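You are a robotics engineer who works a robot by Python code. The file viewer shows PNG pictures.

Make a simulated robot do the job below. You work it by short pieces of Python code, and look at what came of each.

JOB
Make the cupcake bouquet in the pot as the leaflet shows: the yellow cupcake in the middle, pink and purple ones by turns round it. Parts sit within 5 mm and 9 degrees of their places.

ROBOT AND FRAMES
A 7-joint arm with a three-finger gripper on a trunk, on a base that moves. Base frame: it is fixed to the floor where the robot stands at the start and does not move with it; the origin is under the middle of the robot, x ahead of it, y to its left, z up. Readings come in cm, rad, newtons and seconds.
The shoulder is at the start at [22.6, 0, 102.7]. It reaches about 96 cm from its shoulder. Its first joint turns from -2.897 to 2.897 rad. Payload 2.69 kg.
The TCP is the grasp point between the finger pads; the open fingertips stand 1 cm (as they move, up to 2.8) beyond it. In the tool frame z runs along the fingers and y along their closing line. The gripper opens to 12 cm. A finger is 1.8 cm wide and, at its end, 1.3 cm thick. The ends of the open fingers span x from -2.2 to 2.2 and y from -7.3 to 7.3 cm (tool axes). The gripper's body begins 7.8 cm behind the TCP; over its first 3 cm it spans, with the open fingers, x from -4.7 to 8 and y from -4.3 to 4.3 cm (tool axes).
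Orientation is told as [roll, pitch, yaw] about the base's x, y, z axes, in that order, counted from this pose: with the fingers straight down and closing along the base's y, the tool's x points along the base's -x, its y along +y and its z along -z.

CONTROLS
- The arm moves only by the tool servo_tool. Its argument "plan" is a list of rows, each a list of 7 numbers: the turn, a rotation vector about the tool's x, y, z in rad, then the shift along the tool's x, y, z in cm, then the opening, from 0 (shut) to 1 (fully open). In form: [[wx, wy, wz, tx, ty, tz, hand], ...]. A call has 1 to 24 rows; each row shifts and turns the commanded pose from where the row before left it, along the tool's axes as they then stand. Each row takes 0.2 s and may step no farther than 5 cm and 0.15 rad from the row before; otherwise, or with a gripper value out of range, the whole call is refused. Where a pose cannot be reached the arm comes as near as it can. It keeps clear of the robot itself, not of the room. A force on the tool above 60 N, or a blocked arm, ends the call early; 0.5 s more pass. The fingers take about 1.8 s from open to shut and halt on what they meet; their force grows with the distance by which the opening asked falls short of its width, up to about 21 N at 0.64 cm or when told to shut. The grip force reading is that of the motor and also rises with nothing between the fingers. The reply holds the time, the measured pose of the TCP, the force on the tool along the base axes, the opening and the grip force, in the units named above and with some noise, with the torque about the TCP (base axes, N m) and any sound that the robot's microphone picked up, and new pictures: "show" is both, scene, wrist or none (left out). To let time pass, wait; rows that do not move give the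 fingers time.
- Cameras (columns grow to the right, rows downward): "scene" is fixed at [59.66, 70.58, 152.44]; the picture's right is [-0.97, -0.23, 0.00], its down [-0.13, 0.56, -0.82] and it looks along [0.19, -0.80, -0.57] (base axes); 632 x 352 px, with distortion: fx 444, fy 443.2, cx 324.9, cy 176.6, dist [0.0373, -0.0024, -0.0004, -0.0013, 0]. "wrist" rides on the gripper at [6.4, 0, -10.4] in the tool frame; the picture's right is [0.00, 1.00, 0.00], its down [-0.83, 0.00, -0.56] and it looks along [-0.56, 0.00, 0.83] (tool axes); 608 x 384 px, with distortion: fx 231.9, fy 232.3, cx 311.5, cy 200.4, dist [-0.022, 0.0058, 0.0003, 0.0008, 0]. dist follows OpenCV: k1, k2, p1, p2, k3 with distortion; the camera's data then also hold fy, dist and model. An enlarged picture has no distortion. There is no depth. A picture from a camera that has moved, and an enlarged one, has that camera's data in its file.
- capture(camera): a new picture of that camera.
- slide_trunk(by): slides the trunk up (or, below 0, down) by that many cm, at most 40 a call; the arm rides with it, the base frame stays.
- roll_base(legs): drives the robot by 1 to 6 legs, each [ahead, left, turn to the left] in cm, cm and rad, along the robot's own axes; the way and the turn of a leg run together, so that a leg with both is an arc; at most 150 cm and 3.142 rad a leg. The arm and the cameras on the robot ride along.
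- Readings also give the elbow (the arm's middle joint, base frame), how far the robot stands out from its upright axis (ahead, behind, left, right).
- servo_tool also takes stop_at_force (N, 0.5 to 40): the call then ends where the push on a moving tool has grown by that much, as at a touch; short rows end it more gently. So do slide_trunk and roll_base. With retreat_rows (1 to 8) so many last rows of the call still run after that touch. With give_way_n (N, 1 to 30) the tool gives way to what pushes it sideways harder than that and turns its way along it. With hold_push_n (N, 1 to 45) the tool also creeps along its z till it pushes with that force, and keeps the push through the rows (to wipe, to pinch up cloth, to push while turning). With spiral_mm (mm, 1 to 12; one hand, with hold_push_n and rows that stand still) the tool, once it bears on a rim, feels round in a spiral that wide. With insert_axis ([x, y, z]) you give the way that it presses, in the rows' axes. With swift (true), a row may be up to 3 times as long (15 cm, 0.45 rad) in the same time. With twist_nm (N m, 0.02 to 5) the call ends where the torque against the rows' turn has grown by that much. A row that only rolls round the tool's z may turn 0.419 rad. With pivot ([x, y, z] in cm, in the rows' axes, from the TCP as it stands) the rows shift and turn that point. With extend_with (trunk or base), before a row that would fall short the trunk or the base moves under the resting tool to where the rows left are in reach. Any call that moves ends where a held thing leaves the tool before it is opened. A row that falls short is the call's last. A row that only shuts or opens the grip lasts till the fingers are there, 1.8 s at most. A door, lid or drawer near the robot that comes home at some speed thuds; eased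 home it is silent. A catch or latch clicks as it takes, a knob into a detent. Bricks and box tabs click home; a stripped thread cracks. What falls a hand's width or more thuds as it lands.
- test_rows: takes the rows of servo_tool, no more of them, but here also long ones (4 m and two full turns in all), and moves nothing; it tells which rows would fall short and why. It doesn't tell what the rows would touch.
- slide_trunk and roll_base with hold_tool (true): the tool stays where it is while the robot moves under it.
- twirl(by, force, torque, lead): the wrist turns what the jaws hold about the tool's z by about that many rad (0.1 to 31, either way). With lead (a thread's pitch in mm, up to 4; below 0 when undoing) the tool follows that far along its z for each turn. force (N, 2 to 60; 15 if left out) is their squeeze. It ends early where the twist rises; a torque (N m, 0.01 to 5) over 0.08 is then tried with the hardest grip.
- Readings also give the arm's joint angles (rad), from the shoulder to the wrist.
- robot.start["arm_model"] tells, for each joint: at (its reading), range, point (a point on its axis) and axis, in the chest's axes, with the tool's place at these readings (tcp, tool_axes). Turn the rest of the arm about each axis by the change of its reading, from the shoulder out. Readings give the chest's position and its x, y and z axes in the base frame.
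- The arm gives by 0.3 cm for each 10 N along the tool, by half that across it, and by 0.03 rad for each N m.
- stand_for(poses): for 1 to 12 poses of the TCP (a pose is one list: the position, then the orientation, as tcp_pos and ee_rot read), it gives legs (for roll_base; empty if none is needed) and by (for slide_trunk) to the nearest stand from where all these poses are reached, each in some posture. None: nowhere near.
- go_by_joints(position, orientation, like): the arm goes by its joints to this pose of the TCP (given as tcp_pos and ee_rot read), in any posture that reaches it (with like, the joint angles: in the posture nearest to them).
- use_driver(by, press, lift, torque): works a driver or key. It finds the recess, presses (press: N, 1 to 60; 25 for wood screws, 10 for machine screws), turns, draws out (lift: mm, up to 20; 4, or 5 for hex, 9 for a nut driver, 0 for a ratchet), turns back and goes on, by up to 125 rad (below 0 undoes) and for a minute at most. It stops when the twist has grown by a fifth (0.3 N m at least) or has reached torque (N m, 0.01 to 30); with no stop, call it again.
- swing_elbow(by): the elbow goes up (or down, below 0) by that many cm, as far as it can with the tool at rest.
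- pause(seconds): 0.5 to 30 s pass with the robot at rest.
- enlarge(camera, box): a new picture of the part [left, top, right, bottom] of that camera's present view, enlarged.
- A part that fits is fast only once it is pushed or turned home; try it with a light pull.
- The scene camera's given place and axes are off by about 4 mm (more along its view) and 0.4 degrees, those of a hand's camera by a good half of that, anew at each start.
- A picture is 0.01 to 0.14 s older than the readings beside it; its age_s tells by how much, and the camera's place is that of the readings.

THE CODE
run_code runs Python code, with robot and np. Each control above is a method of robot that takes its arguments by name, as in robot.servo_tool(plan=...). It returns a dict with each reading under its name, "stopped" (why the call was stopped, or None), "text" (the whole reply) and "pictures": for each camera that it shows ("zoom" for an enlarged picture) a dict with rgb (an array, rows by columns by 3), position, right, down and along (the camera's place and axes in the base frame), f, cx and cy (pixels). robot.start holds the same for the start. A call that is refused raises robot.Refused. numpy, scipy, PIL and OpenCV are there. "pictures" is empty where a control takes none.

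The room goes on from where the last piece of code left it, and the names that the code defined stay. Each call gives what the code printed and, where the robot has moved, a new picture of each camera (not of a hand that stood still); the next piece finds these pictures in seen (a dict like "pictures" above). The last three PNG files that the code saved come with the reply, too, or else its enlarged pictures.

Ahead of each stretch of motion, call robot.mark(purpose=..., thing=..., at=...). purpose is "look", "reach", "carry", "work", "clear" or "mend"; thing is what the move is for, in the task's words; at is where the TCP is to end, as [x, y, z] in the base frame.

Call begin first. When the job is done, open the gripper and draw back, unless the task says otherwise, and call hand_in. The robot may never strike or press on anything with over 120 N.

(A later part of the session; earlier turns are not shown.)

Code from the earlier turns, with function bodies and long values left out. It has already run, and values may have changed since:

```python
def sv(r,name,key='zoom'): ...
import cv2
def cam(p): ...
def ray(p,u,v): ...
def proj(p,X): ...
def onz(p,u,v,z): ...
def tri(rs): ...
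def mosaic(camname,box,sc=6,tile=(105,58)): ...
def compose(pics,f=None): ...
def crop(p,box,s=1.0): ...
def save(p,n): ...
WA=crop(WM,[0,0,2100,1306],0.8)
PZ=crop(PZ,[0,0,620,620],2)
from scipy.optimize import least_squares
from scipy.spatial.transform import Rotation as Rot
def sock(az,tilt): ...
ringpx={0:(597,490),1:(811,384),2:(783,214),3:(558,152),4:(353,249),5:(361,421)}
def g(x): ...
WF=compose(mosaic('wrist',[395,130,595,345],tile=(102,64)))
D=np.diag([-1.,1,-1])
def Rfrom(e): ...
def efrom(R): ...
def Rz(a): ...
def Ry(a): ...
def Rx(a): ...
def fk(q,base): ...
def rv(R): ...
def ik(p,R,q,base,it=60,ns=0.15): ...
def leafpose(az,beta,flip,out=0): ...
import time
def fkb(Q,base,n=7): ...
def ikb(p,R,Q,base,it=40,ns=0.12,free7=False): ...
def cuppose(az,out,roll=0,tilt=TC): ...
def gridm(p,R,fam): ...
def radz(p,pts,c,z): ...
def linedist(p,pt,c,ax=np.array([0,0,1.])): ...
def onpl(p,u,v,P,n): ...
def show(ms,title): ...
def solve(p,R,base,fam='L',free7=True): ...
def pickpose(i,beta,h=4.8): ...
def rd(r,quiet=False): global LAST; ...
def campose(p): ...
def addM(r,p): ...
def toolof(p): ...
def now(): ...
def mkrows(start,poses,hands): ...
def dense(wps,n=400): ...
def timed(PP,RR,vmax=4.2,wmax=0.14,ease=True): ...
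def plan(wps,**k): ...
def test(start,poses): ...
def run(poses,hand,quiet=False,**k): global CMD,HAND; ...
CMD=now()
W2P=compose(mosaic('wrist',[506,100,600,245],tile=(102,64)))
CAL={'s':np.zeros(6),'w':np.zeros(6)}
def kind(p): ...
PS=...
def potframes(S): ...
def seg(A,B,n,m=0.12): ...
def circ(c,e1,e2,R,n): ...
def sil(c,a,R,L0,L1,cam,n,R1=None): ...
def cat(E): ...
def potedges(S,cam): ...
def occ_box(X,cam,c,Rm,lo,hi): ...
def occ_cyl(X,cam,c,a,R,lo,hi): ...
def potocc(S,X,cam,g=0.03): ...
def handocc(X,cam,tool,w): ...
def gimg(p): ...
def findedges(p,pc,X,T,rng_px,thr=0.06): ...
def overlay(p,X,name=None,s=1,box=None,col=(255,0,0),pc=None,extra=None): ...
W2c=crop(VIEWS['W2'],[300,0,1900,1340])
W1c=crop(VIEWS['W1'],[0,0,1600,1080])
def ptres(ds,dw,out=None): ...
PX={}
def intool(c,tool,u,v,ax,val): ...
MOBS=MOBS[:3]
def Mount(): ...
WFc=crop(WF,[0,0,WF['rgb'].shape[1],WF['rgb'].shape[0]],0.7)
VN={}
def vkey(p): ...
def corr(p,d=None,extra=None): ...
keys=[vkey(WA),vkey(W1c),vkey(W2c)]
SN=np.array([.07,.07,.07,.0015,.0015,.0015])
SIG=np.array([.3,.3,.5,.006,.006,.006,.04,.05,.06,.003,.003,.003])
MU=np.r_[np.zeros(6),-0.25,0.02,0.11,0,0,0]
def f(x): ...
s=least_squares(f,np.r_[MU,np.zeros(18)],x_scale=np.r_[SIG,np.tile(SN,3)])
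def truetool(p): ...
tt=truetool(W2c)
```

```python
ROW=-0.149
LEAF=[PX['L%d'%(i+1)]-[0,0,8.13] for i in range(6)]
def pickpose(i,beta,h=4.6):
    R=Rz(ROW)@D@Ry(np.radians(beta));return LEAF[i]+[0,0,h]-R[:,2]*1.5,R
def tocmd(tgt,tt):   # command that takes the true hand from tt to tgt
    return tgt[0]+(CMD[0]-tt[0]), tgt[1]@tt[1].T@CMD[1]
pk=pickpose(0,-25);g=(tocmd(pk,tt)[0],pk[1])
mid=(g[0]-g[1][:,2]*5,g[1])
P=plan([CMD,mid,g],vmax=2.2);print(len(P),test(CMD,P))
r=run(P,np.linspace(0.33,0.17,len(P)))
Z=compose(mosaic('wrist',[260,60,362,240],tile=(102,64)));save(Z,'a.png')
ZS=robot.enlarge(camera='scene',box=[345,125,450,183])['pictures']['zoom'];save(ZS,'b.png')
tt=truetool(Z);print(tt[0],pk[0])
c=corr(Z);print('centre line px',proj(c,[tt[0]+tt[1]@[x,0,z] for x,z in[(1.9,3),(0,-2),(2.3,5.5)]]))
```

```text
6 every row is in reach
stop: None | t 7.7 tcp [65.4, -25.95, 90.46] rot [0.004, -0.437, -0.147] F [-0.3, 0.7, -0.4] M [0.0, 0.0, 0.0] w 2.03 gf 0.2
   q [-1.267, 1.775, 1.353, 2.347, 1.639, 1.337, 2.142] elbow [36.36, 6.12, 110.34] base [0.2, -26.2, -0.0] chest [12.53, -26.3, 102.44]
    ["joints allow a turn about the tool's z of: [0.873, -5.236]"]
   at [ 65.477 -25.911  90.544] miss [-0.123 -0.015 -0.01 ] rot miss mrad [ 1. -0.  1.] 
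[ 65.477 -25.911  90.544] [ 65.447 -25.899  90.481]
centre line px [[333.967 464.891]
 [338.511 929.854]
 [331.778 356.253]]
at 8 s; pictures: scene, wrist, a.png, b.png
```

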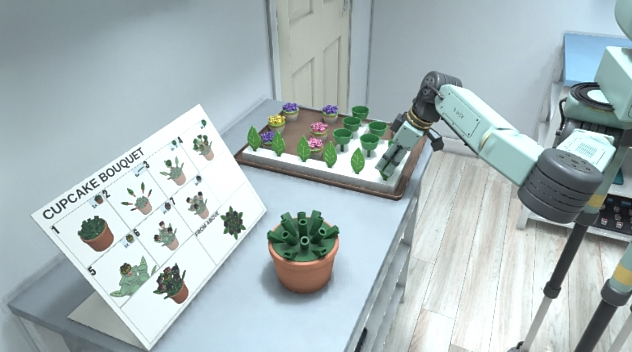

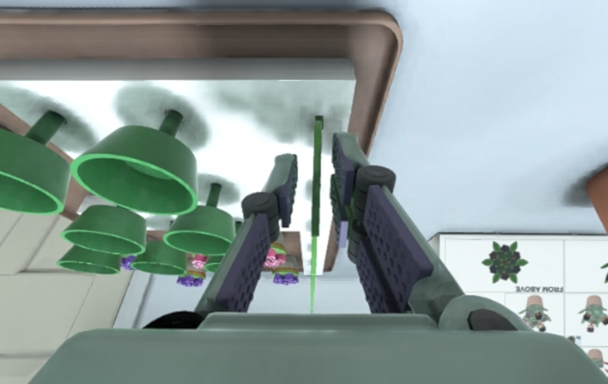

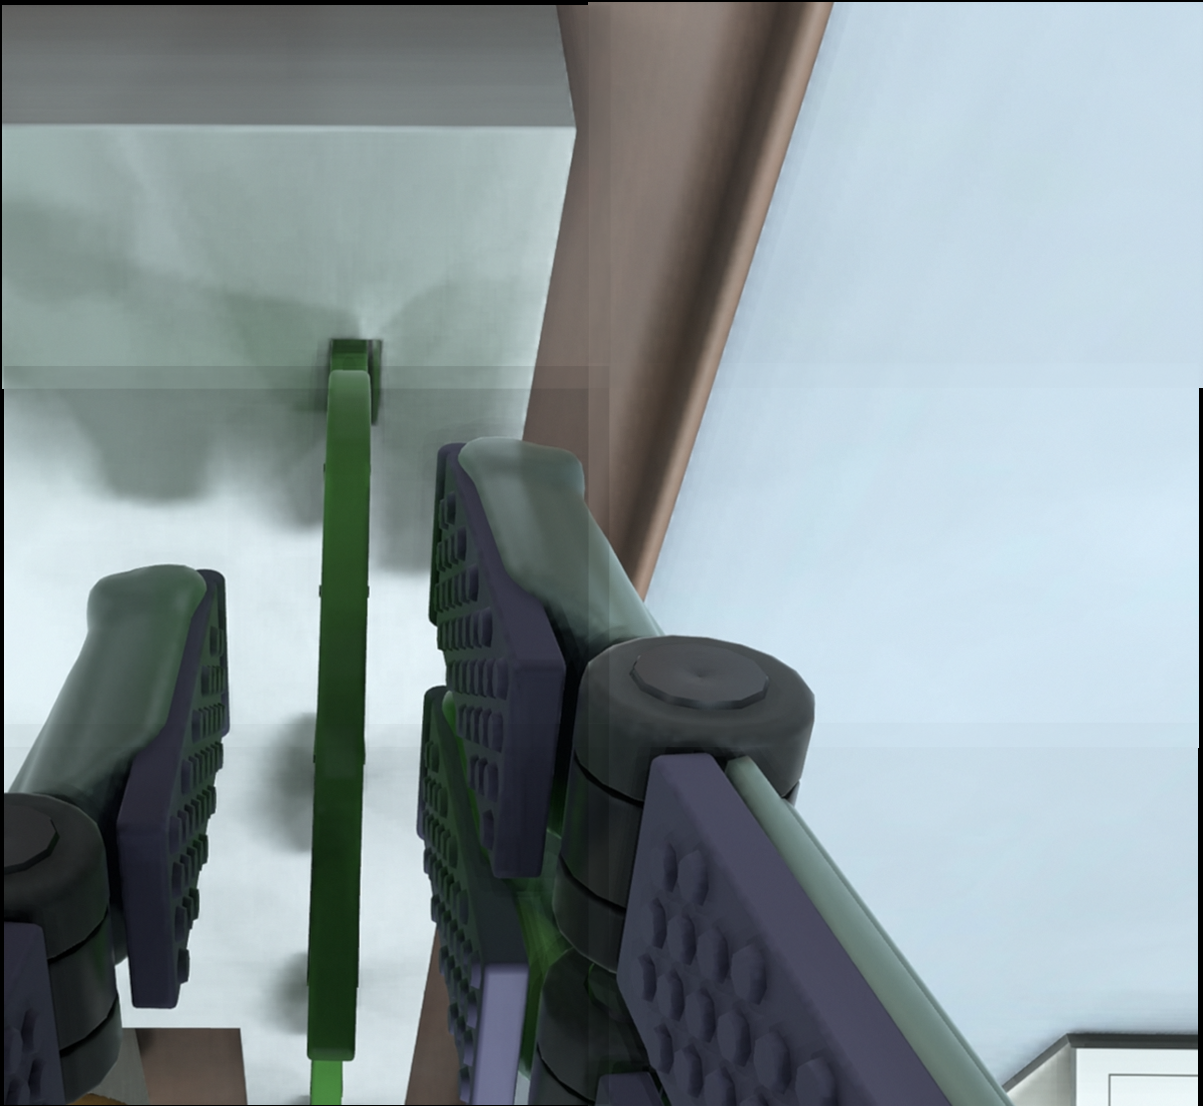

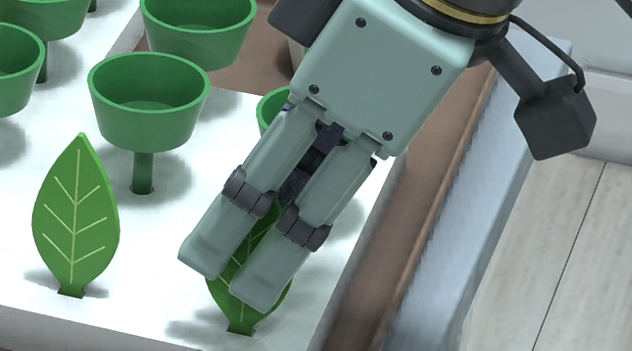

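```python
ZP=Z
g=(CMD[0]+CMD[1]@[0,0.22,0],CMD[1])
r=run([g,g,g,g],[0.1,0,0,0])
ZG=compose(mosaic('wrist',[265,60,367,240],tile=(102,64)))
robot.mark(purpose='carry',thing='first leaf to its slot in the pot',at=[77,-4,97])
up=(CMD[0]+[0,0,4.0],CMD[1])
r=run(plan([CMD,up],vmax=1.3),0)
Z=compose(mosaic('wrist',[265,60,367,240],tile=(102,64)));save(np.hstack([ZG['rgb'][:1000,100:550],Z['rgb'][:1000,100:550]]),'a.png')
ZS=robot.enlarge(camera='scene',box=[345,135,450,193])['pictures']['zoom'];ZS=crop(ZS,[100,0,400,351],3);save(ZS,'b.png')
```

```text
stop: None | t 9.0 tcp [65.53, -25.72, 90.56] rot [0.004, -0.437, -0.147] F [-0.6, 0.9, 0.0] M [0.01, 0.0, 0.02] w 0.42 gf 18.7
   q [-1.272, 1.773, 1.353, 2.346, 1.639, 1.337, 2.149] elbow [36.22, 6.43, 110.35] base [0.2, -26.2, -0.0] chest [12.53, -26.3, 102.44]
    ['mean force: [-0.23, 0.01, -0.06]', "joints allow a turn about the tool's z of: [0.873, -5.236]"]
   at [ 65.558 -25.711  90.559] miss [-0.075 -0.033  0.004] rot miss mrad [ 4. -2.  2.] 
stop: None | t 10.3 tcp [65.52, -25.77, 94.51] rot [0.004, -0.437, -0.147] F [-0.4, 0.8, 0.3] M [0.01, -0.03, -0.01] w 0.42 gf 19.1
   q [-1.274, 1.813, 1.253, 2.304, 1.534, 1.381, 2.183] elbow [36.14, 5.86, 112.06] base [0.2, -26.2, -0.0] chest [12.53, -26.3, 102.45]
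    ["joints allow a turn about the tool's z of: [0.698, -5.061]"]
   at [ 65.489 -25.677  94.63 ] miss [-0.144  0.002  0.075] rot miss mrad [ 4. -0.  3.]
at 10 s; pictures: scene, wrist, a.png, b.png
```

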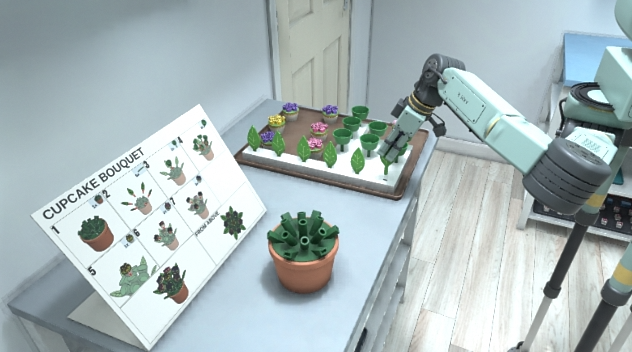

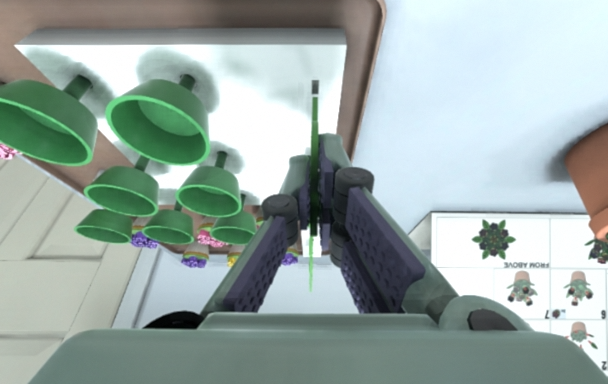

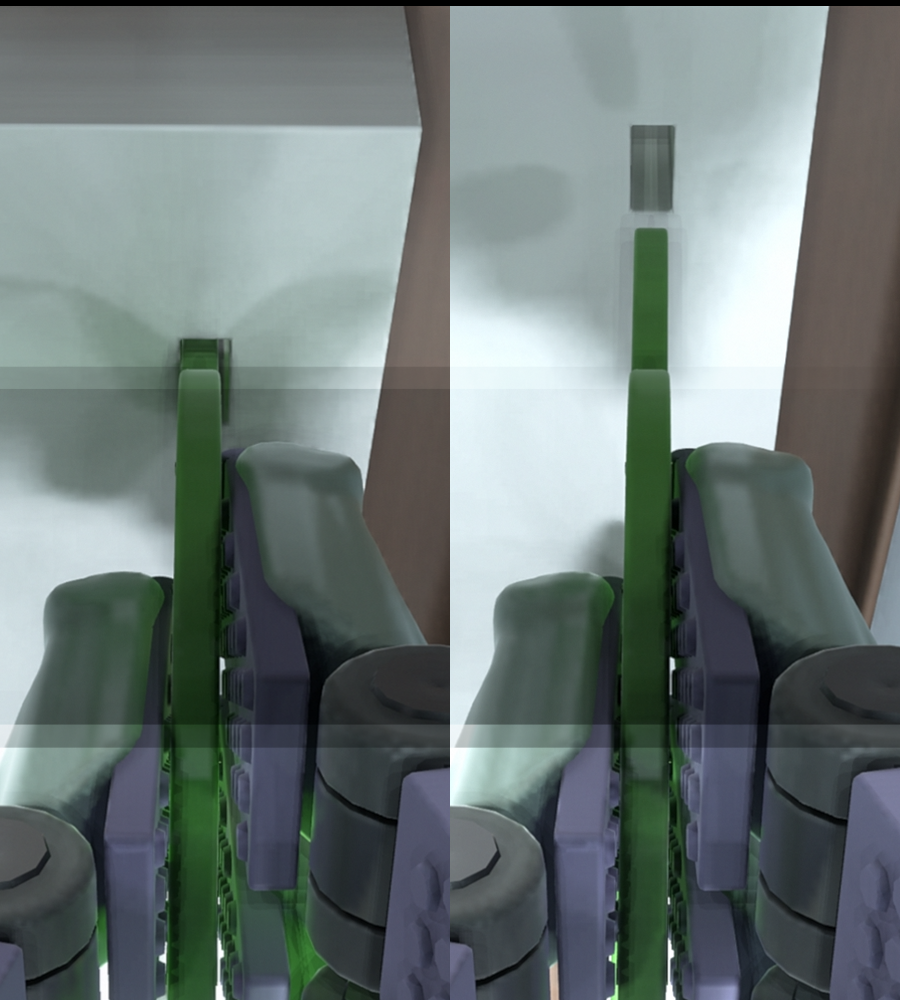

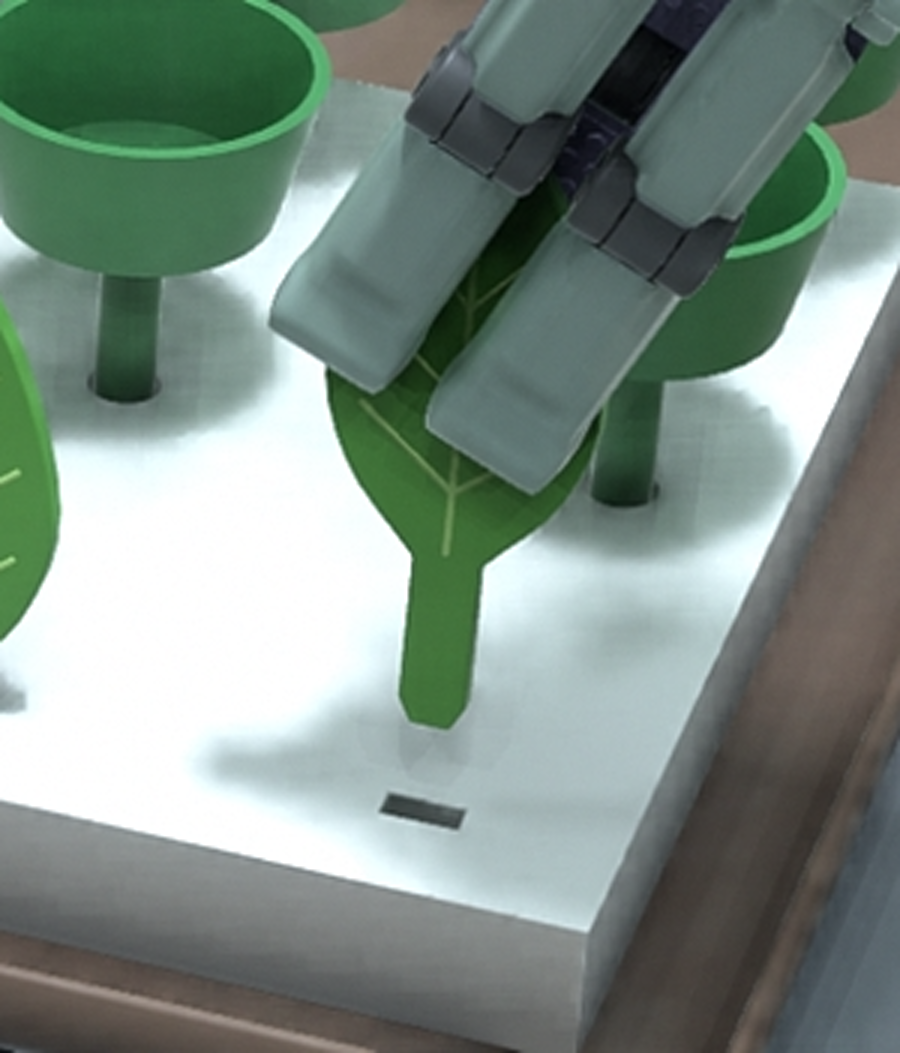

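```python
e=np.array([np.cos(ROW),np.sin(ROW),0]);nn=np.array([-e[1],e[0],0])
c=corr(ZS);slot=onz(c,423,811,84.52);print('slot',slot,LEAF[0])
for pt in [(428,726),(409,722),(447,729),(399,695),(467,706),(412,555),(481,570),(326,375),(452,492),(446,554)]:
    X=onpl(c,*pt,slot+0.21*nn,nn)-slot;print(pt,round(X@e,2),round(X[2],2))
for pt in [(389,792),(467,809),(459,830),(380,813)]:
    X=onz(c,*pt,84.52)-slot;print(round(X@e,2),round(X@nn,2))
def collect(p,Xf,occf,rng_px,thr=0.06):
    pc=corr(p);X,T=Xf(pc['position']);uv,nv,ok=findedges(p,pc,X,T,rng_px,thr);ok&=~occf(X,pc['position'])
    return uv,nv,ok
def eres(p,pc,X,obs):
    uv,nv,ok=obs;return ((proj(pc,X[ok])-uv[ok])*nv[ok]).sum(1)
def fitpot(views,names,rng=(8,4,3),occ=None):
    for rg in rng:
        obs=[collect(p,lambda c:potedges(PS,c),lambda X,c,p=p:potocc(PS,X,c)|(occ(p,X,c) if occ else False),rg*p.get('ps',1)) for p in views]
        x0=np.array([PS[n] for n in names])
        def f(x):
            S=dict(PS);S.update(zip(names,x));o=[]
            for p,ob in zip(views,obs):
                pc=corr(p);o.append(eres(p,pc,potedges(S,pc['position'])[0],ob)/p.get('ps',1))
            return np.r_[np.concatenate(o),(x-x0)*2]
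        s=least_squares(f,x0,loss='cauchy',f_scale=0.8);PS.update(zip(names,s.x))
    print('n',[int(o[2].sum()) for o in obs],'med',np.median(np.abs(s.fun)).round(2),{n:round(float(np.degrees(PS[n]) if n in('az','tc','tl') else PS[n]),3) for n in names})
PZ['ps']=2
PS.update(cx=78.85,cy=7.85,z=-0.38)
def f(x):
    S=dict(PS);S.update(cx=x[0],cy=x[1]);rs,ls=potframes(S)
    return (proj(corr(PZ),[r[0] for r in rs])-np.array([(575,266)]+[ringpx[k] for k in range(6)])).ravel()
s=least_squares(f,[78.8,7.8]);PS.update(cx=s.x[0],cy=s.x[1]);print(s.x)
fitpot([PZ,W2P],['cx','cy','z','az'])
fitpot([PZ,W2P],['cx','cy','az','zc','rr','zr','tc','Ro','Ri','rl','zl','tl','w','h','wi','hi'],rng=(4,3,2))
def showpot(p,name,s=1,extra=None,box=None):
    pc=corr(p);X,T=potedges(PS,pc['position']);return overlay(p,X[~potocc(PS,X,pc['position'])],name,s,extra=extra,box=box)
showpot(PZ,'a.png',1.3);showpot(W2P,'b.png',2,box=[250,500,608,830]);None
```

```text
slot [ 66.134 -25.671  84.52 ] [ 66.074 -25.993  84.521]
(428, 726) -0.0 1.65
(409, 722) 0.28 1.65
(447, 729) -0.28 1.67
(399, 695) 0.46 2.07
(467, 706) -0.54 2.14
(412, 555) 0.46 4.5
(481, 570) -0.55 4.5
(326, 375) 1.93 7.2
(452, 492) -0.03 5.7
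(446, 554) -0.02 4.64
0.59 -0.28
-0.58 -0.29
-0.61 0.27
0.57 0.28
[78.776  8.298]
n [608, 154] med 0.72 {'cx': 78.766, 'cy': 8.393, 'z': -0.3, 'az': 110.112}
n [610, 150] med 0.31 {'cx': 78.755, 'cy': 8.412, 'az': 110.103, 'zc': 96.415, 'rr': 4.126, 'zr': 95.375, 'tc': 27.946, 'Ro': 0.841, 'Ri': 0.525, 'rl': 6.77, 'zl': 93.912, 'tl': 52.199, 'w': 0.836, 'h': 0.521, 'wi': 0.546, 'hi': 0.25}
at 10 s; pictures: a.png, b.png
```

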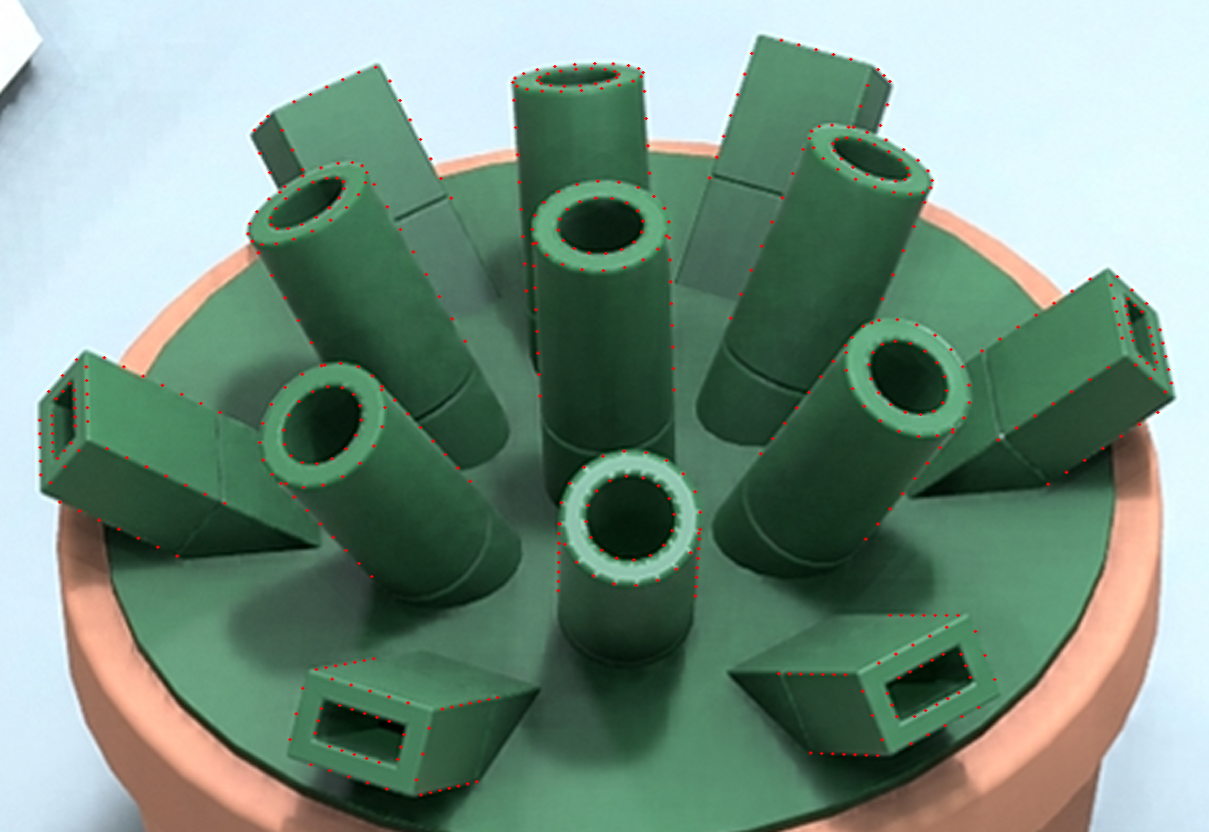

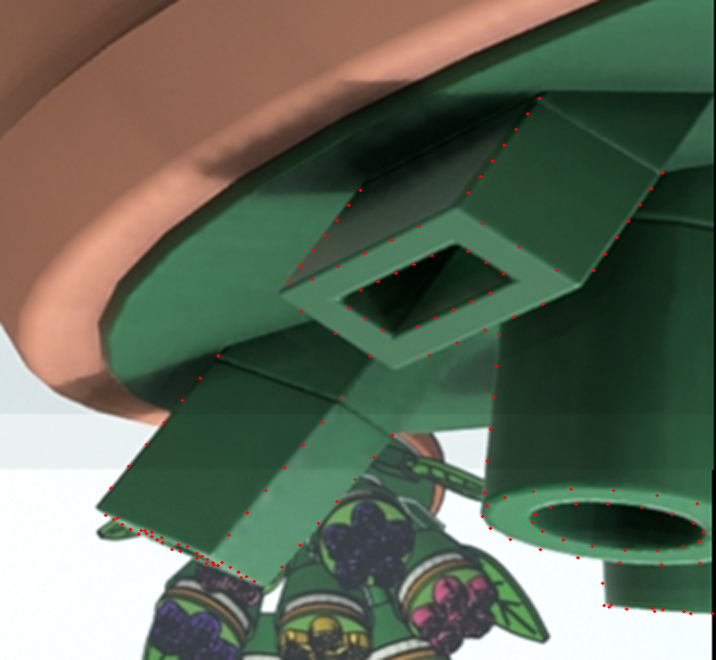

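```python
def slotframe(az,flip=0):
    k=int(round((az-140)/60))%6;c,t,a,n=potframes(PS)[1][k];sg=-1 if flip else 1
    return c,np.stack([sg*t,sg*n,a],1)
def leafin(beta,h=4.6,dx=0,dz=0):
    b=np.radians(-beta);dn=np.array([np.sin(b),0,np.cos(b)]);v=np.array([0,1.,0])
    return np.array([dx,0,1.5+dz])+(h+2.35)*dn,np.stack([np.cross(v,-dn),v,-dn],1)
def toolfor(fr,part,out):
    R=fr[1]@part[1].T;return fr[0]+fr[1][:,2]*out-R@part[0],R
def track(poses,base=None,q=None):
    base=base or [*LAST['robot x, y, heading']];q=np.array(LAST['joint angles'] if q is None else q);o=[]
    for p,R in poses:
        q,e,m=ik(p,R,q,base,it=8,ns=0.05);o.append(np.r_[q,e,m,fk(q,base)[2][3]])
    return np.array(o)
PART=leafin(-25,dx=0.03,dz=0.04);FR=slotframe(260)
w1=toolfor(FR,PART,7);w2=toolfor(FR,PART,1.5)
mid=(CMD[0]+[2.5,4,4.5],CMD[1]@Rot.from_rotvec(0.25*rv(CMD[1].T@w1[1])).as_matrix())
P=plan([CMD,mid,w1,w2]);print(len(P),test(CMD,P))
print(np.array([np.r_[p,p+R@PART[0]] for p,R in P]).round(1));print(track(P).round(2))
print(test(CMD,P+[toolfor(FR,PART,-2.3)]))
```

```text
11 every row is in reach
[[ 66.1 -24.9  95.5  66.8 -24.7  87.2]
 [ 67.  -23.4  97.5  67.8 -22.5  89.2]
 [ 68.3 -21.4  99.2  69.3 -19.4  91.1]
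 [ 69.5 -19.6 100.2  70.6 -16.7  92.4]
 [ 70.6 -18.1 101.   71.9 -14.3  93.7]
 [ 71.7 -16.5 101.8  73.1 -11.8  95. ]
 [ 72.9 -14.7 102.4  74.5  -9.2  96.3]
 [ 74.2 -12.1 102.9  75.9  -5.9  97.5]
 [ 75.2  -8.7 102.4  77.   -2.2  97.3]
 [ 75.5  -6.8 100.6  77.3  -0.4  95.5]
 [ 75.6  -5.8  99.7  77.4   0.6  94.5]]
[[ -1.26   1.82   1.24   2.29   1.54   1.41   2.2    0.     0.28  36.39   5.74 112.87]
 [ -1.25   1.86   1.22   2.24   1.54   1.47   2.25   0.     0.3   36.6    5.18 114.26]
 [ -1.24   1.91   1.22   2.2    1.58   1.53   2.32   0.     0.25  36.9    4.38 115.92]
 [ -1.21   1.95   1.24   2.18   1.64   1.58   2.36   0.     0.21  37.39   3.59 117.14]
 [ -1.19   1.98   1.28   2.16   1.72   1.63   2.4    0.     0.18  37.96   2.79 118.14]
 [ -1.17   2.01   1.32   2.15   1.8    1.66   2.44   0.     0.15  38.51   2.08 118.89]
 [ -1.15   2.03   1.37   2.14   1.9    1.69   2.49   0.     0.13  38.91   1.55 119.41]
 [ -1.15   2.04   1.42   2.12   2.01   1.7    2.55   0.     0.12  38.85   1.49 119.56]
 [ -1.2    2.01   1.46   2.11   2.09   1.66   2.61   0.     0.15  37.81   2.64 118.57]
 [ -1.22   1.97   1.49   2.11   2.15   1.63   2.62   0.     0.19  37.22   3.66 117.16]
 [ -1.24   1.95   1.5    2.11   2.18   1.62   2.63   0.     0.21  36.93   4.16 116.38]]
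every row is in reach
at 10 s; pictures: scene, wrist
```

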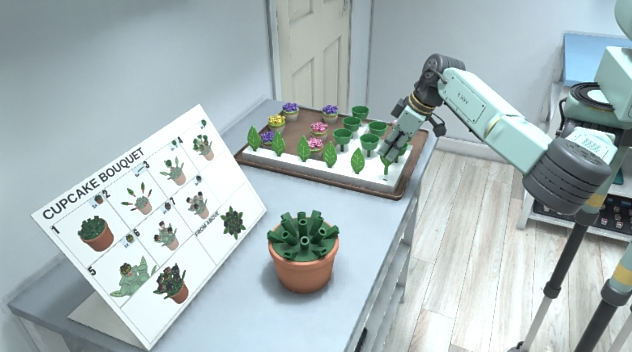

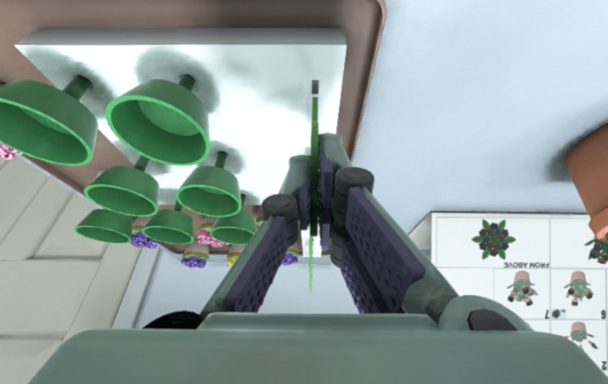

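```python
OFF=np.array([0.12,0.0,-0.03])
def cm(w): return (w[0]+OFF,w[1])
P=plan([CMD,mid,cm(w1),cm(w2)])
r=run(P,0)
def boxfor(camname,X,pad=8):
    p=corr(robot.capture(camera=camname)['pictures'][camname]);X=np.array(X);X=X[(X-p['position'])@p['along']>1];uv=proj(p,X);W,Hh=(632,352) if camname=='scene' else (608,384)
    return [int(np.clip(uv[:,0].min()-pad,0,W-20)),int(np.clip(uv[:,1].min()-pad,0,Hh-20)),int(np.clip(uv[:,0].max()+pad,20,W)),int(np.clip(uv[:,1].max()+pad,20,Hh if camname=='scene' else 335))]
def grab(camname,X,pad=8,tile=None):
    b=boxfor(camname,X,pad);tile=tile or ((105,58) if camname=='scene' else (102,64))
    W,Hh=(632,352) if camname=='scene' else (608,384)
    nx=max(1,int(np.ceil((b[2]-b[0]-4)/(tile[0]-4))));ny=max(1,int(np.ceil((b[3]-b[1]-4)/(tile[1]-4))));pics=[]
    x0=np.clip((b[0]+b[2])/2-(nx*(tile[0]-4)+4)/2,0,max(0,W-nx*(tile[0]-4)-4));y0=np.clip((b[1]+b[3])/2-(ny*(tile[1]-4)+4)/2,0,max(0,Hh-ny*(tile[1]-4)-4))
    for j in range(ny):
        for i in range(nx):
            x=int(min(x0+i*(tile[0]-4),W-tile[0]));y=int(min(y0+j*(tile[1]-4),Hh-tile[1]))
            pics.append(robot.enlarge(camera=camname,box=[x,y,x+tile[0],y+tile[1]])['pictures']['zoom'])
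    return blend(pics)
def blend(pics):
    f=max(p['f'] for p in pics);ext=np.array([[(0-p['cx'])/p['f'],(0-p['cy'])/p['f'],(p['rgb'].shape[1]-1-p['cx'])/p['f'],(p['rgb'].shape[0]-1-p['cy'])/p['f']] for p in pics])
    x0,y0=ext[:,0].min(),ext[:,1].min();W=int((ext[:,2].max()-x0)*f);H_=int((ext[:,3].max()-y0)*f)
    out=np.zeros((H_,W,3),np.float32);wt=np.zeros((H_,W,1),np.float32)
    for p in pics:
        s=f/p['f'];M=np.array([[s,0,-p['cx']*s-x0*f],[0,s,-p['cy']*s-y0*f]]);h,w=p['rgb'].shape[:2]
        m=np.minimum.outer(np.minimum(np.arange(h),np.arange(h)[::-1]),np.minimum(np.arange(w),np.arange(w)[::-1])).astype(np.float32);m=np.clip(m-1,0,24)
        mm=cv2.warpAffine(m,M,(W,H_))[...,None];im=cv2.warpAffine(p['rgb'].astype(np.float32),M,(W,H_),flags=cv2.INTER_CUBIC,borderMode=cv2.BORDER_REPLICATE)
        out+=im*mm;wt+=mm
    q={k:pics[0][k] for k in('position','right','down','along')}
    q.update(f=f,cx=-x0*f,cy=-y0*f,rgb=np.clip(out/np.maximum(wt,1e-6),0,255).astype(np.uint8));return q
def partworld(tool,part): return tool[0]+tool[1]@part[0],tool[1]@part[1]
def look(L=3):
    tl_=now();pw=partworld(tl_,PART);X=np.vstack([potedges(PS,tl_[0])[0],pw[0],pw[0]+pw[1][:,2]*L])
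    return grab('wrist',X),grab('scene',X,4)
VW,VS=look()
LO=np.array([(-0.5,2.8),(-0.5,0.43),(-0.28,0),(0.28,0),(0.5,0.43),(0.5,2.8)]);LT=0.2
def leafedges(pw,cam):
    c,R=pw;E=[];vis=[];cl=R.T@(cam-c);fr=[]
    P3=lambda u,v,s:c+R@[u,v,s]
    for i in range(5):
        d=LO[i+1]-LO[i];nrm=np.array([d[1],-d[0]]);fr.append((cl[[0,2]]-LO[i])@nrm>0)
    for i in range(5):
        for sg in(1,-1):
            n=12 if i in(0,4) else 3
            E.append(seg(P3(LO[i,0],sg*LT,LO[i,1]),P3(LO[i+1,0],sg*LT,LO[i+1,1]),n,0.08 if n>3 else .25));vis+=[fr[i]!=(sg*cl[1]>LT)]*n
    for i in range(4):
        E.append(seg(P3(LO[i+1,0],LT,LO[i+1,1]),P3(LO[i+1,0],-LT,LO[i+1,1]),3,0.3));vis+=[fr[i]!=fr[i+1]]*3
    X,T=cat(E);return X,T,np.array(vis)
def leafocc(pw,X,cam,g=0.04):
    c,R=pw
    return occ_box(X,cam,c,R,[-.5+g,-LT+g,0.4],[.5-g,LT-g,3])|occ_box(X,cam,c,R,[-.28+g,-LT+g,g],[.28-g,LT-g,3])|occ_box(X,cam,c,R,[-1.0,-.25,3.3],[1.0,.25,9.6])|occ_box(X,cam,c,R,[-1.55,-.25,4.1],[1.55,.25,8.5])|occ_box(X,cam,c,R,[-1.95,-.25,5],[1.95,.25,7.2])
tl_=truetool(VW);pw=partworld(tl_,PART)
for V,n in((VW,'a.png'),(VS,'b.png')):
    X,T,v=leafedges(pw,corr(V)['position']);showpot(V,n,1 if V is VW else 2,extra=X[v])
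```

```text
stop: None | t 12.9 tcp [75.84, -5.71, 99.51] rot [0.963, -0.262, -0.523] F [0.5, 0.3, -0.7] M [0.01, 0.02, -0.02] w 0.42 gf 19.0
   q [-1.232, 1.962, 1.517, 2.096, 2.176, 1.611, 2.623] elbow [36.9, 3.87, 116.96] base [0.2, -26.2, -0.0] chest [12.71, -26.31, 102.65]
    ["joints allow a turn about the tool's z of: [0.349, -5.934]"]
   at [75.78  -5.77  99.533] miss [ 0.022  0.054 -0.091] rot miss mrad [ 6. -3.  4.]
at 13 s; pictures: scene, wrist, a.png, b.png
```

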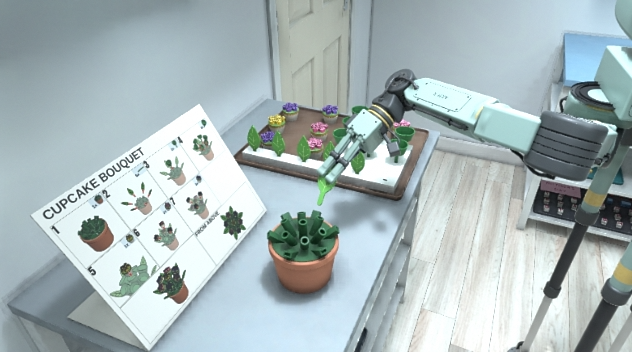

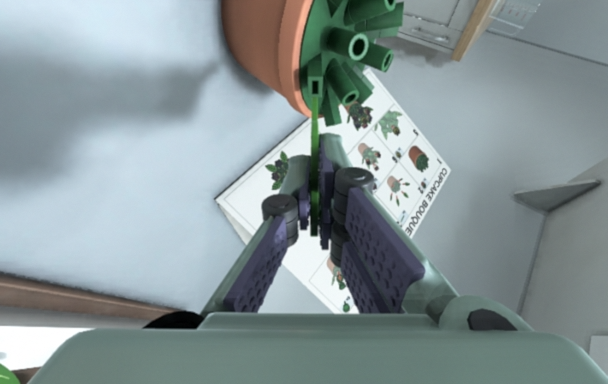

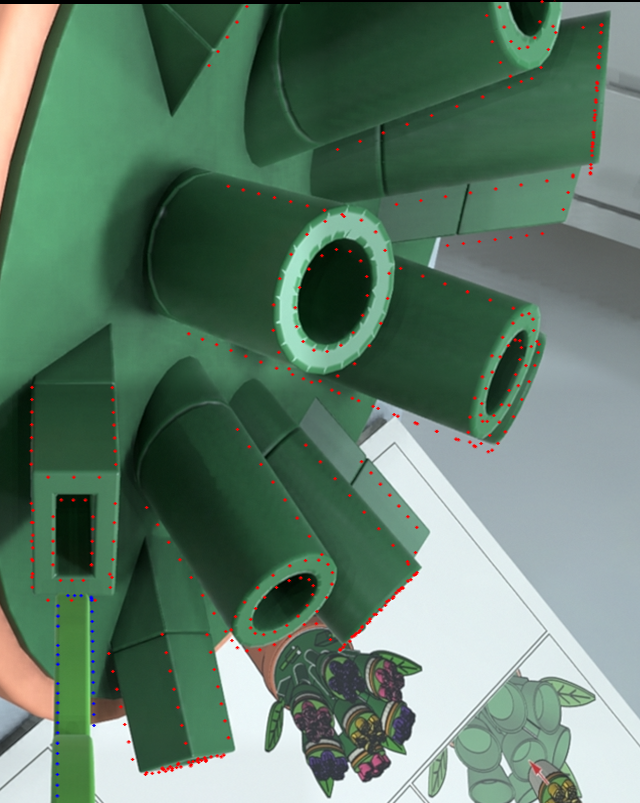

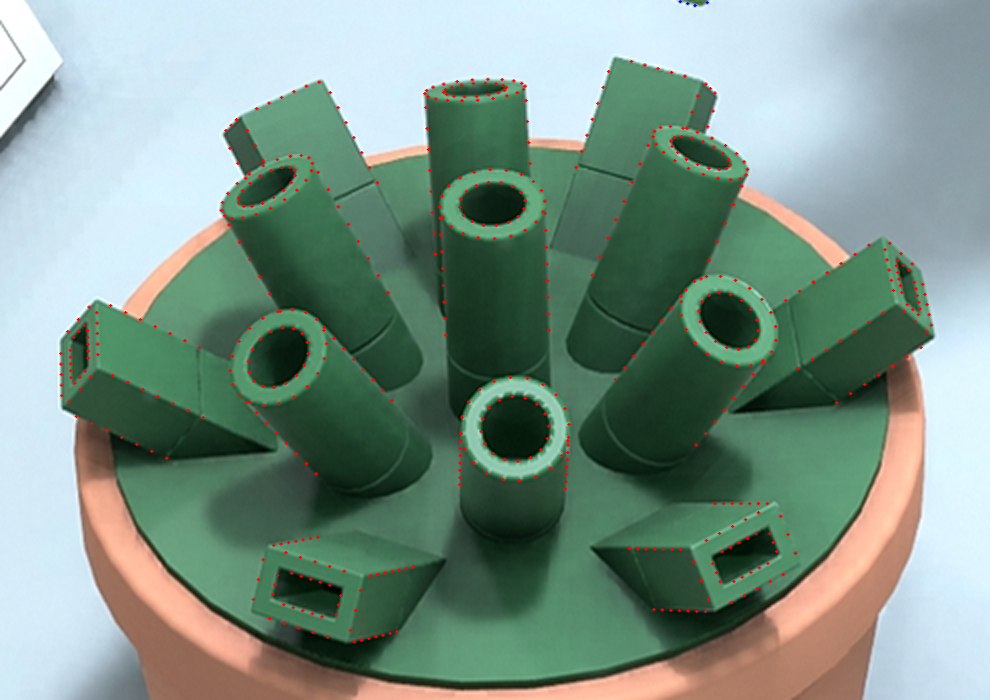

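```python
def look(L=4):
    tl_=now();pw=partworld(tl_,PART);X=np.vstack([potedges(PS,tl_[0])[0],pw[0],pw[0]+pw[1][:,2]*L])
    return grab('wrist',X),grab('scene',X,10)
VW,VS=look()
def occfor(V,tool,w,partocc=None):
    def o(X,c):
        r=potocc(PS,X,c)|handocc(X,c,tool,w)
        if partocc: r|=partocc(X,c)
        for g in PLACED: r|=g(X,c)
        return r
    return o
PLACED=[]
def regwrist(VW,occ,rngs=(16,10,6,3),sig=np.array([.15,.15,.15,.004,.004,.004])):
    k=vkey(VW);VN.setdefault(k,np.zeros(6))
    for rg in rngs:
        ob=collect(VW,lambda c:potedges(PS,c),occ,rg,0.1)
        def f(x):
            pc=corr(VW,extra=x);return np.r_[eres(VW,pc,potedges(PS,pc['position'])[0],ob),x/sig*0.7]
        s=least_squares(f,VN[k],loss='cauchy',f_scale=max(0.8,rg/5),x_scale=sig);VN[k]=s.x
    print('wrist reg n',int(ob[2].sum()),'med',np.median(np.abs(s.fun)).round(2),'e',s.x[:3],(s.x[3:]*1e3).round(1))
    return ob
tl_=truetool(VW);pw=partworld(tl_,PART)
oc=occfor(VW,tl_,0.42,lambda X,c:leafocc(pw,X,c,-0.08))
regwrist(VW,oc)
STA=[[PZ,lambda X,c:potocc(PS,X,c)],[W2P,lambda X,c:potocc(PS,X,c)],[VW,oc]]
NAMES=['cx','cy','az','zc','rr','zr','tc','Ro','Ri','rl','zl','tl','w','h','wi','hi']
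def globalba(rngs=(4,3)):
    ks=list(dict.fromkeys(keys+[vkey(v) for v,o in STA if kind(v)=='w']));n=len(ks)
    for rg in rngs:
        obs=[collect(v,lambda c:potedges(PS,c),o,rg*v.get('ps',1),0.1) for v,o in STA]
        x0=np.r_[CAL['s'],CAL['w'],[PS[k] for k in NAMES],np.concatenate([VN.get(k,np.zeros(6)) for k in ks])]
        rho=lambda r:np.sign(r)*np.sqrt(np.log1p((r/0.8)**2))*0.8
        def f(x):
            CAL['s']=x[:6];CAL['w']=x[6:12];PS.update(zip(NAMES,x[12:28]))
            for i,k in enumerate(ks):VN[k]=x[28+6*i:34+6*i]
            o=[ptres(x[:6],x[6:12]),(x[:12]-MU)/SIG,x[28:]/np.tile(SN,n)]
            for (v,_),ob in zip(STA,obs):
                pc=corr(v);o.append(rho(eres(v,pc,potedges(PS,pc['position'])[0],ob)/v.get('ps',1)))
            return np.concatenate(o)
        s=least_squares(f,x0,x_scale=np.r_[SIG,np.full(16,.02),np.tile(SN,n)],max_nfev=8);f(s.x)
    print('scene',s.x[:3],s.x[3:6]*1e3,'wrist',s.x[6:9],s.x[9:12]*1e3);print(s.x[28:].reshape(n,6)*[1,1,1,1e3,1e3,1e3])
    print({n:round(float(np.degrees(PS[n]) if n in('az','tc','tl') else PS[n]),3) for n in NAMES},s.cost)
t0=time.time();globalba();print(time.time()-t0)
def bump(part,x): return part[0]+x[:3],Rot.from_rotvec(x[3:]).as_matrix()@part[1]
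def fitpart(views,tool,edgef,occf,sig,w,rngs=(7,4,2.5),pivot=None):
    global PART
    x=np.zeros(6);P0=PART
    def mk(x):
        pv=P0[0] if pivot is None else pivot;Rd=Rot.from_rotvec(x[3:]).as_matrix();return pv+Rd@(P0[0]-pv)+x[:3],Rd@P0[1]
    for rg in rngs:
        obs=[];pw=partworld(tool,mk(x))
        for V in views:
            pc=corr(V);c=pc['position'];X,T,v=edgef(pw,c);uv,nv,ok=findedges(V,pc,X,T,rg if kind(V)=='w' else max(2,rg*0.7),0.12)
            ok&=v&~occf(pw,X,c)&~potocc(PS,X,c,-0.03)&~handocc(X,c,tool,w)
            for g in PLACED: ok&=~g(X,c)
            obs.append((uv,nv,ok))
        def f(x):
            pw=partworld(tool,mk(x));o=[]
            for V,ob in zip(views,obs):
                pc=corr(V);r=eres(V,pc,edgef(pw,pc['position'])[0],ob);fs=max(1,rg/3);o.append(np.sign(r)*np.sqrt(np.log1p((r/fs)**2))*fs)
            return np.r_[np.concatenate(o),x/sig]
        s=least_squares(f,x,x_scale=sig);x=s.x
    PART=mk(x);print('part fit n',[int(o[2].sum()) for o in obs],'med',np.median(np.abs(s.fun[:-6])).round(2),'dx',x[:3],'mrad',(x[3:]*1e3).round(0))
def report(tool):
    pw=partworld(tool,PART);print('tip in socket frame',FR[1].T@(pw[0]-FR[0]),'tilt mrad',(1e3*rv(FR[1].T@pw[1])).round(0))
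tl_=truetool(VW)
fitpart([VW,VS],tl_,leafedges,leafocc,np.array([.15,.08,.15,.008,.02,.008]),0.42,pivot=np.array([0,0,1.5]));report(tl_)
def both(edgef,sw=1,ss=2,name='a.png',rad=4.2):
    pw=partworld(truetool(VW),PART);ims=[]
    for V,sc in((VW,sw),(VS,ss)):
        pc=corr(V);X,T,v=edgef(pw,pc['position']);cc=proj(pc,FR[0]+FR[1][:,2]*1.5)[0];rp=rad*pc['f']/((FR[0]-pc['position'])@pc['along'])
        h,w=V['rgb'].shape[:2];box=[max(0,cc[0]-rp),max(0,cc[1]-rp),min(w,cc[0]+rp),min(h,cc[1]+rp)]
        im=showpot(V,None,640/(2*rp),extra=X[v],box=box);o=np.zeros((644,644,3),np.uint8);o[:im.shape[0],:im.shape[1]]=im[:644,:644];ims.append(o)
    save(np.hstack(ims),name)
both(leafedges)
print('true',tl_[0],'cmd',CMD[0])
```

```text
wrist reg n 412 med 0.46 e [ 0.087 -0.096  0.168] [-3.5 -4.4 -1.3]
scene [ 0.162  0.102 -0.161] [-2.29  -2.599 -1.176] wrist [-0.258 -0.006  0.142] [-1.731 -4.562 -1.542]
[[-0.043 -0.019 -0.024 -0.266 -0.567  1.285]
 [-0.047 -0.055 -0.002 -0.402 -0.36   0.732]
 [ 0.043  0.042 -0.003  1.297  1.043 -2.012]
 [ 0.023 -0.019  0.073 -1.06  -1.252 -0.391]]
{'cx': 78.672, 'cy': 8.316, 'az': 110.181, 'zc': 96.417, 'rr': 4.125, 'zr': 95.388, 'tc': 28.002, 'Ro': 0.842, 'Ri': 0.527, 'rl': 6.767, 'zl': 93.93, 'tl': 52.096, 'w': 0.834, 'h': 0.521, 'wi': 0.546, 'hi': 0.232} 152.886355340945
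25.67554521560669
part fit n [33, 36] med 0.38 dx [ 0.024 -0.105 -0.192] mrad [-5.  1.  1.]
tip in socket frame [ 0.073 -0.065  1.484] tilt mrad [10.  2.  4.]
true [75.846 -5.741 99.513] cmd [75.758 -5.824 99.625]
at 13 s; pictures: a.png
```

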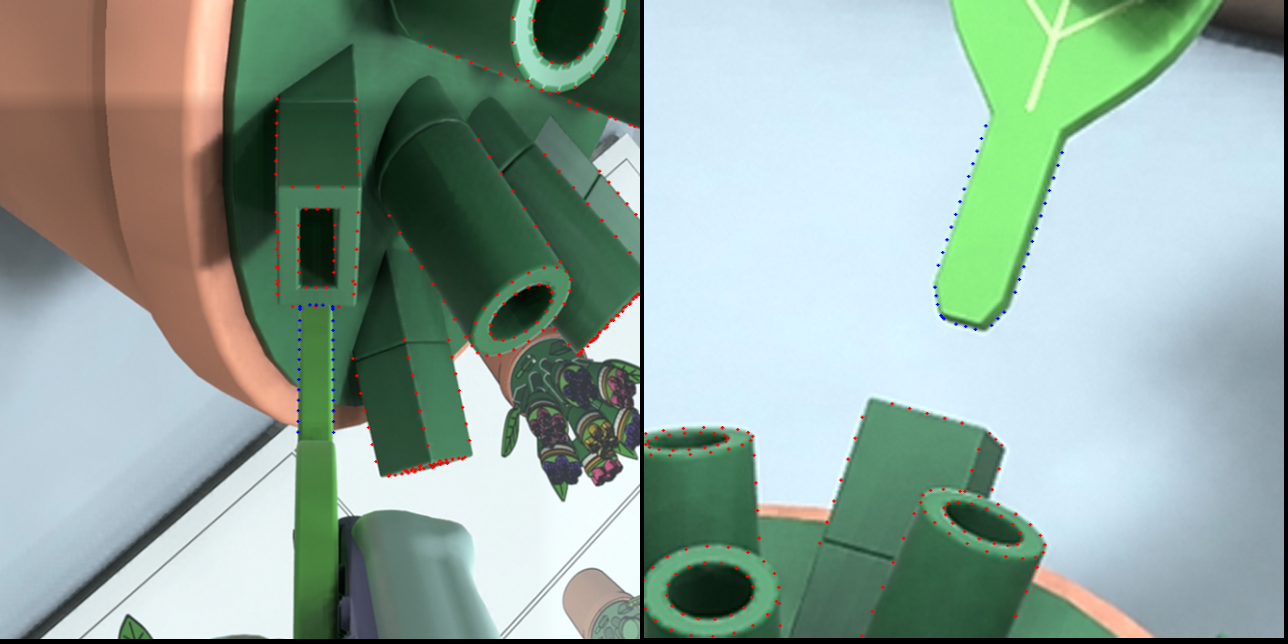

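```python
TT=tl_
def goal(out,rot=True):
    g=toolfor(FR,PART,out)
    if not rot:
        g=(FR[0]+FR[1][:,2]*out-TT[1]@PART[0],TT[1])
    return tocmd(g,TT)
robot.mark(purpose='work',thing='push the leaf into its slot',at=list(map(float,toolfor(FR,PART,-2.2)[0])))
r=run(plan([CMD,goal(0.3)],vmax=0.7),0)
def measure(edgef,occf,w,sig,pivot,rngs=(12,7,4,3),show=True):
    global VW,VS,TT,OCC
    VW,VS=look();TT=truetool(VW)
    def mkocc():
        pw=partworld(TT,PART);return occfor(VW,TT,w,lambda X,c:occf(pw,X,c,-0.08))
    regwrist(VW,mkocc(),rngs);TT=truetool(VW);OCC=mkocc()
    fitpart([VW,VS],TT,edgef,occf,sig,w,pivot=pivot);report(TT)
    if show: both(edgef)
    print('true',TT[0],'cmd-true',CMD[0]-TT[0])
LSIG=np.array([.15,.08,.15,.008,.02,.008]);LPIV=np.array([0,0,1.5])
measure(leafedges,leafocc,0.42,LSIG*0.5,LPIV)
```

```text
stop: None | t 13.8 tcp [75.66, -4.76, 98.91] rot [0.953, -0.265, -0.528] F [-0.4, 0.0, -0.8] M [-0.01, -0.01, -0.03] w 0.42 gf 19.2
   q [-1.262, 1.95, 1.52, 2.094, 2.185, 1.574, 2.641] elbow [36.08, 4.34, 115.9] base [0.2, -26.2, -0.0] chest [12.71, -26.32, 102.65]
    ["joints allow a turn about the tool's z of: [0.349, -6.109]"]
   at [75.739 -4.674 98.952] miss [-0.108  0.121 -0.066] rot miss mrad [ 3. -4. -1.] 
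wrist reg n 371 med 0.38 e [0.003 0.025 0.128] [-1.5 -0.1 -1. ]
part fit n [33, 36] med 0.44 dx [0.002 0.016 0.014] mrad [ 3.  1. -1.]
tip in socket frame [-0.022  0.008  0.287] tilt mrad [-6. -5. -0.]
true [75.874 -4.673 98.936] cmd-true [-0.027 -0.122  0.082]
at 14 s; pictures: scene, wrist, a.png
```

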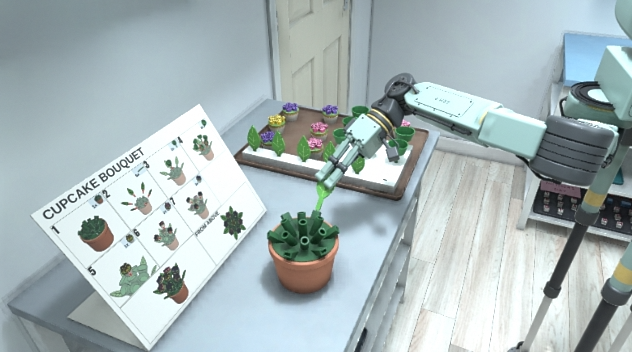

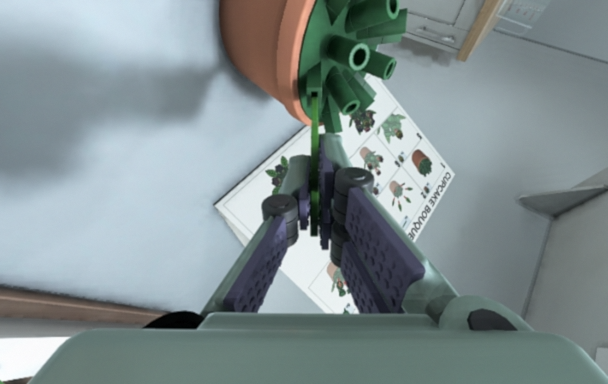

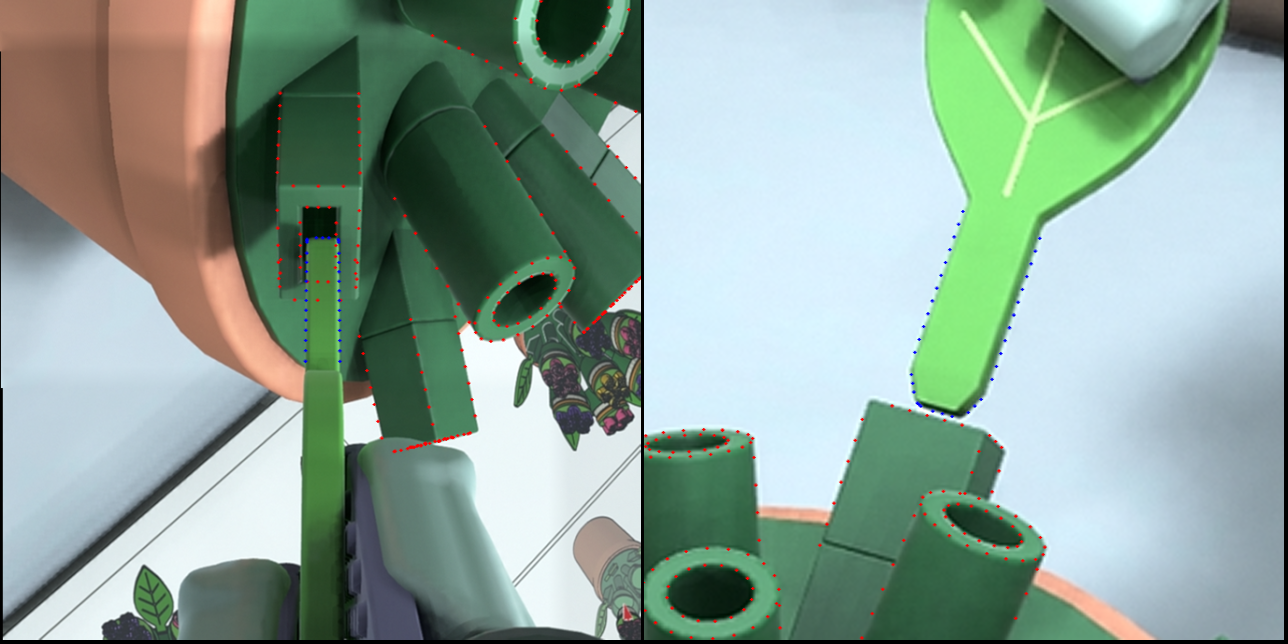

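```python
def along(outs,rot=False): return [goal(o,rot) for o in outs]
outs=[0.15,0,-0.15,-0.35,-0.65,-1.0,-1.35,-1.65,-1.85,-2.0]+list(np.arange(-2.08,-2.65,-0.08))
r=run(along(outs),0,stop_at_force=3)
print('F in socket frame',FR[1].T@np.array(r['contact_force']))
measure(leafedges,leafocc,0.42,LSIG*0.3,LPIV)
```

```text
stop: stopped in row 13: the force on the tool changed by as much as was asked; the commanded pose now lies on the row's line, as far along as the tool got | t 16.9 tcp [76.07, -3.02, 97.5] rot [0.95, -0.265, -0.526] F [-0.3, -0.2, 0.3] M [0.02, -0.02, 0.07] w 0.42 gf 18.9
   q [-1.283, 1.916, 1.552, 2.086, 2.229, 1.545, 2.653] elbow [35.52, 5.31, 115.17] base [0.2, -26.2, -0.0] chest [12.53, -26.18, 102.89]
    ["joints allow a turn about the tool's z of: [0.349, -6.283]", "stopped in row 13: the force on the tool changed by as much as was asked; the commanded pose now lies on the row's line, as far along as the tool got"]
   at [76.06  -3.013 97.596] miss [-0.206 -0.488  0.379] rot miss mrad [ 1. -4. -1.] STOPPED stopped in row 13: the force on the tool changed by as much as was asked; the commanded pose now lies on the row's line, as far along as the tool got
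F in socket frame [-0.261  0.085  0.38 ]
wrist reg n 347 med 0.48 e [0.026 0.004 0.056] [-0.2 -0.8 -0.7]
part fit n [8, 7] med 0.43 dx [ 0.002 -0.003 -0.001] mrad [ 0.  0. -0.]
tip in socket frame [-0.087 -0.03  -1.876] tilt mrad [-8. -3. -1.]
true [76.115 -2.993 97.595] cmd-true [-0.055 -0.02   0.001]
at 17 s; pictures: scene, wrist, a.png
```

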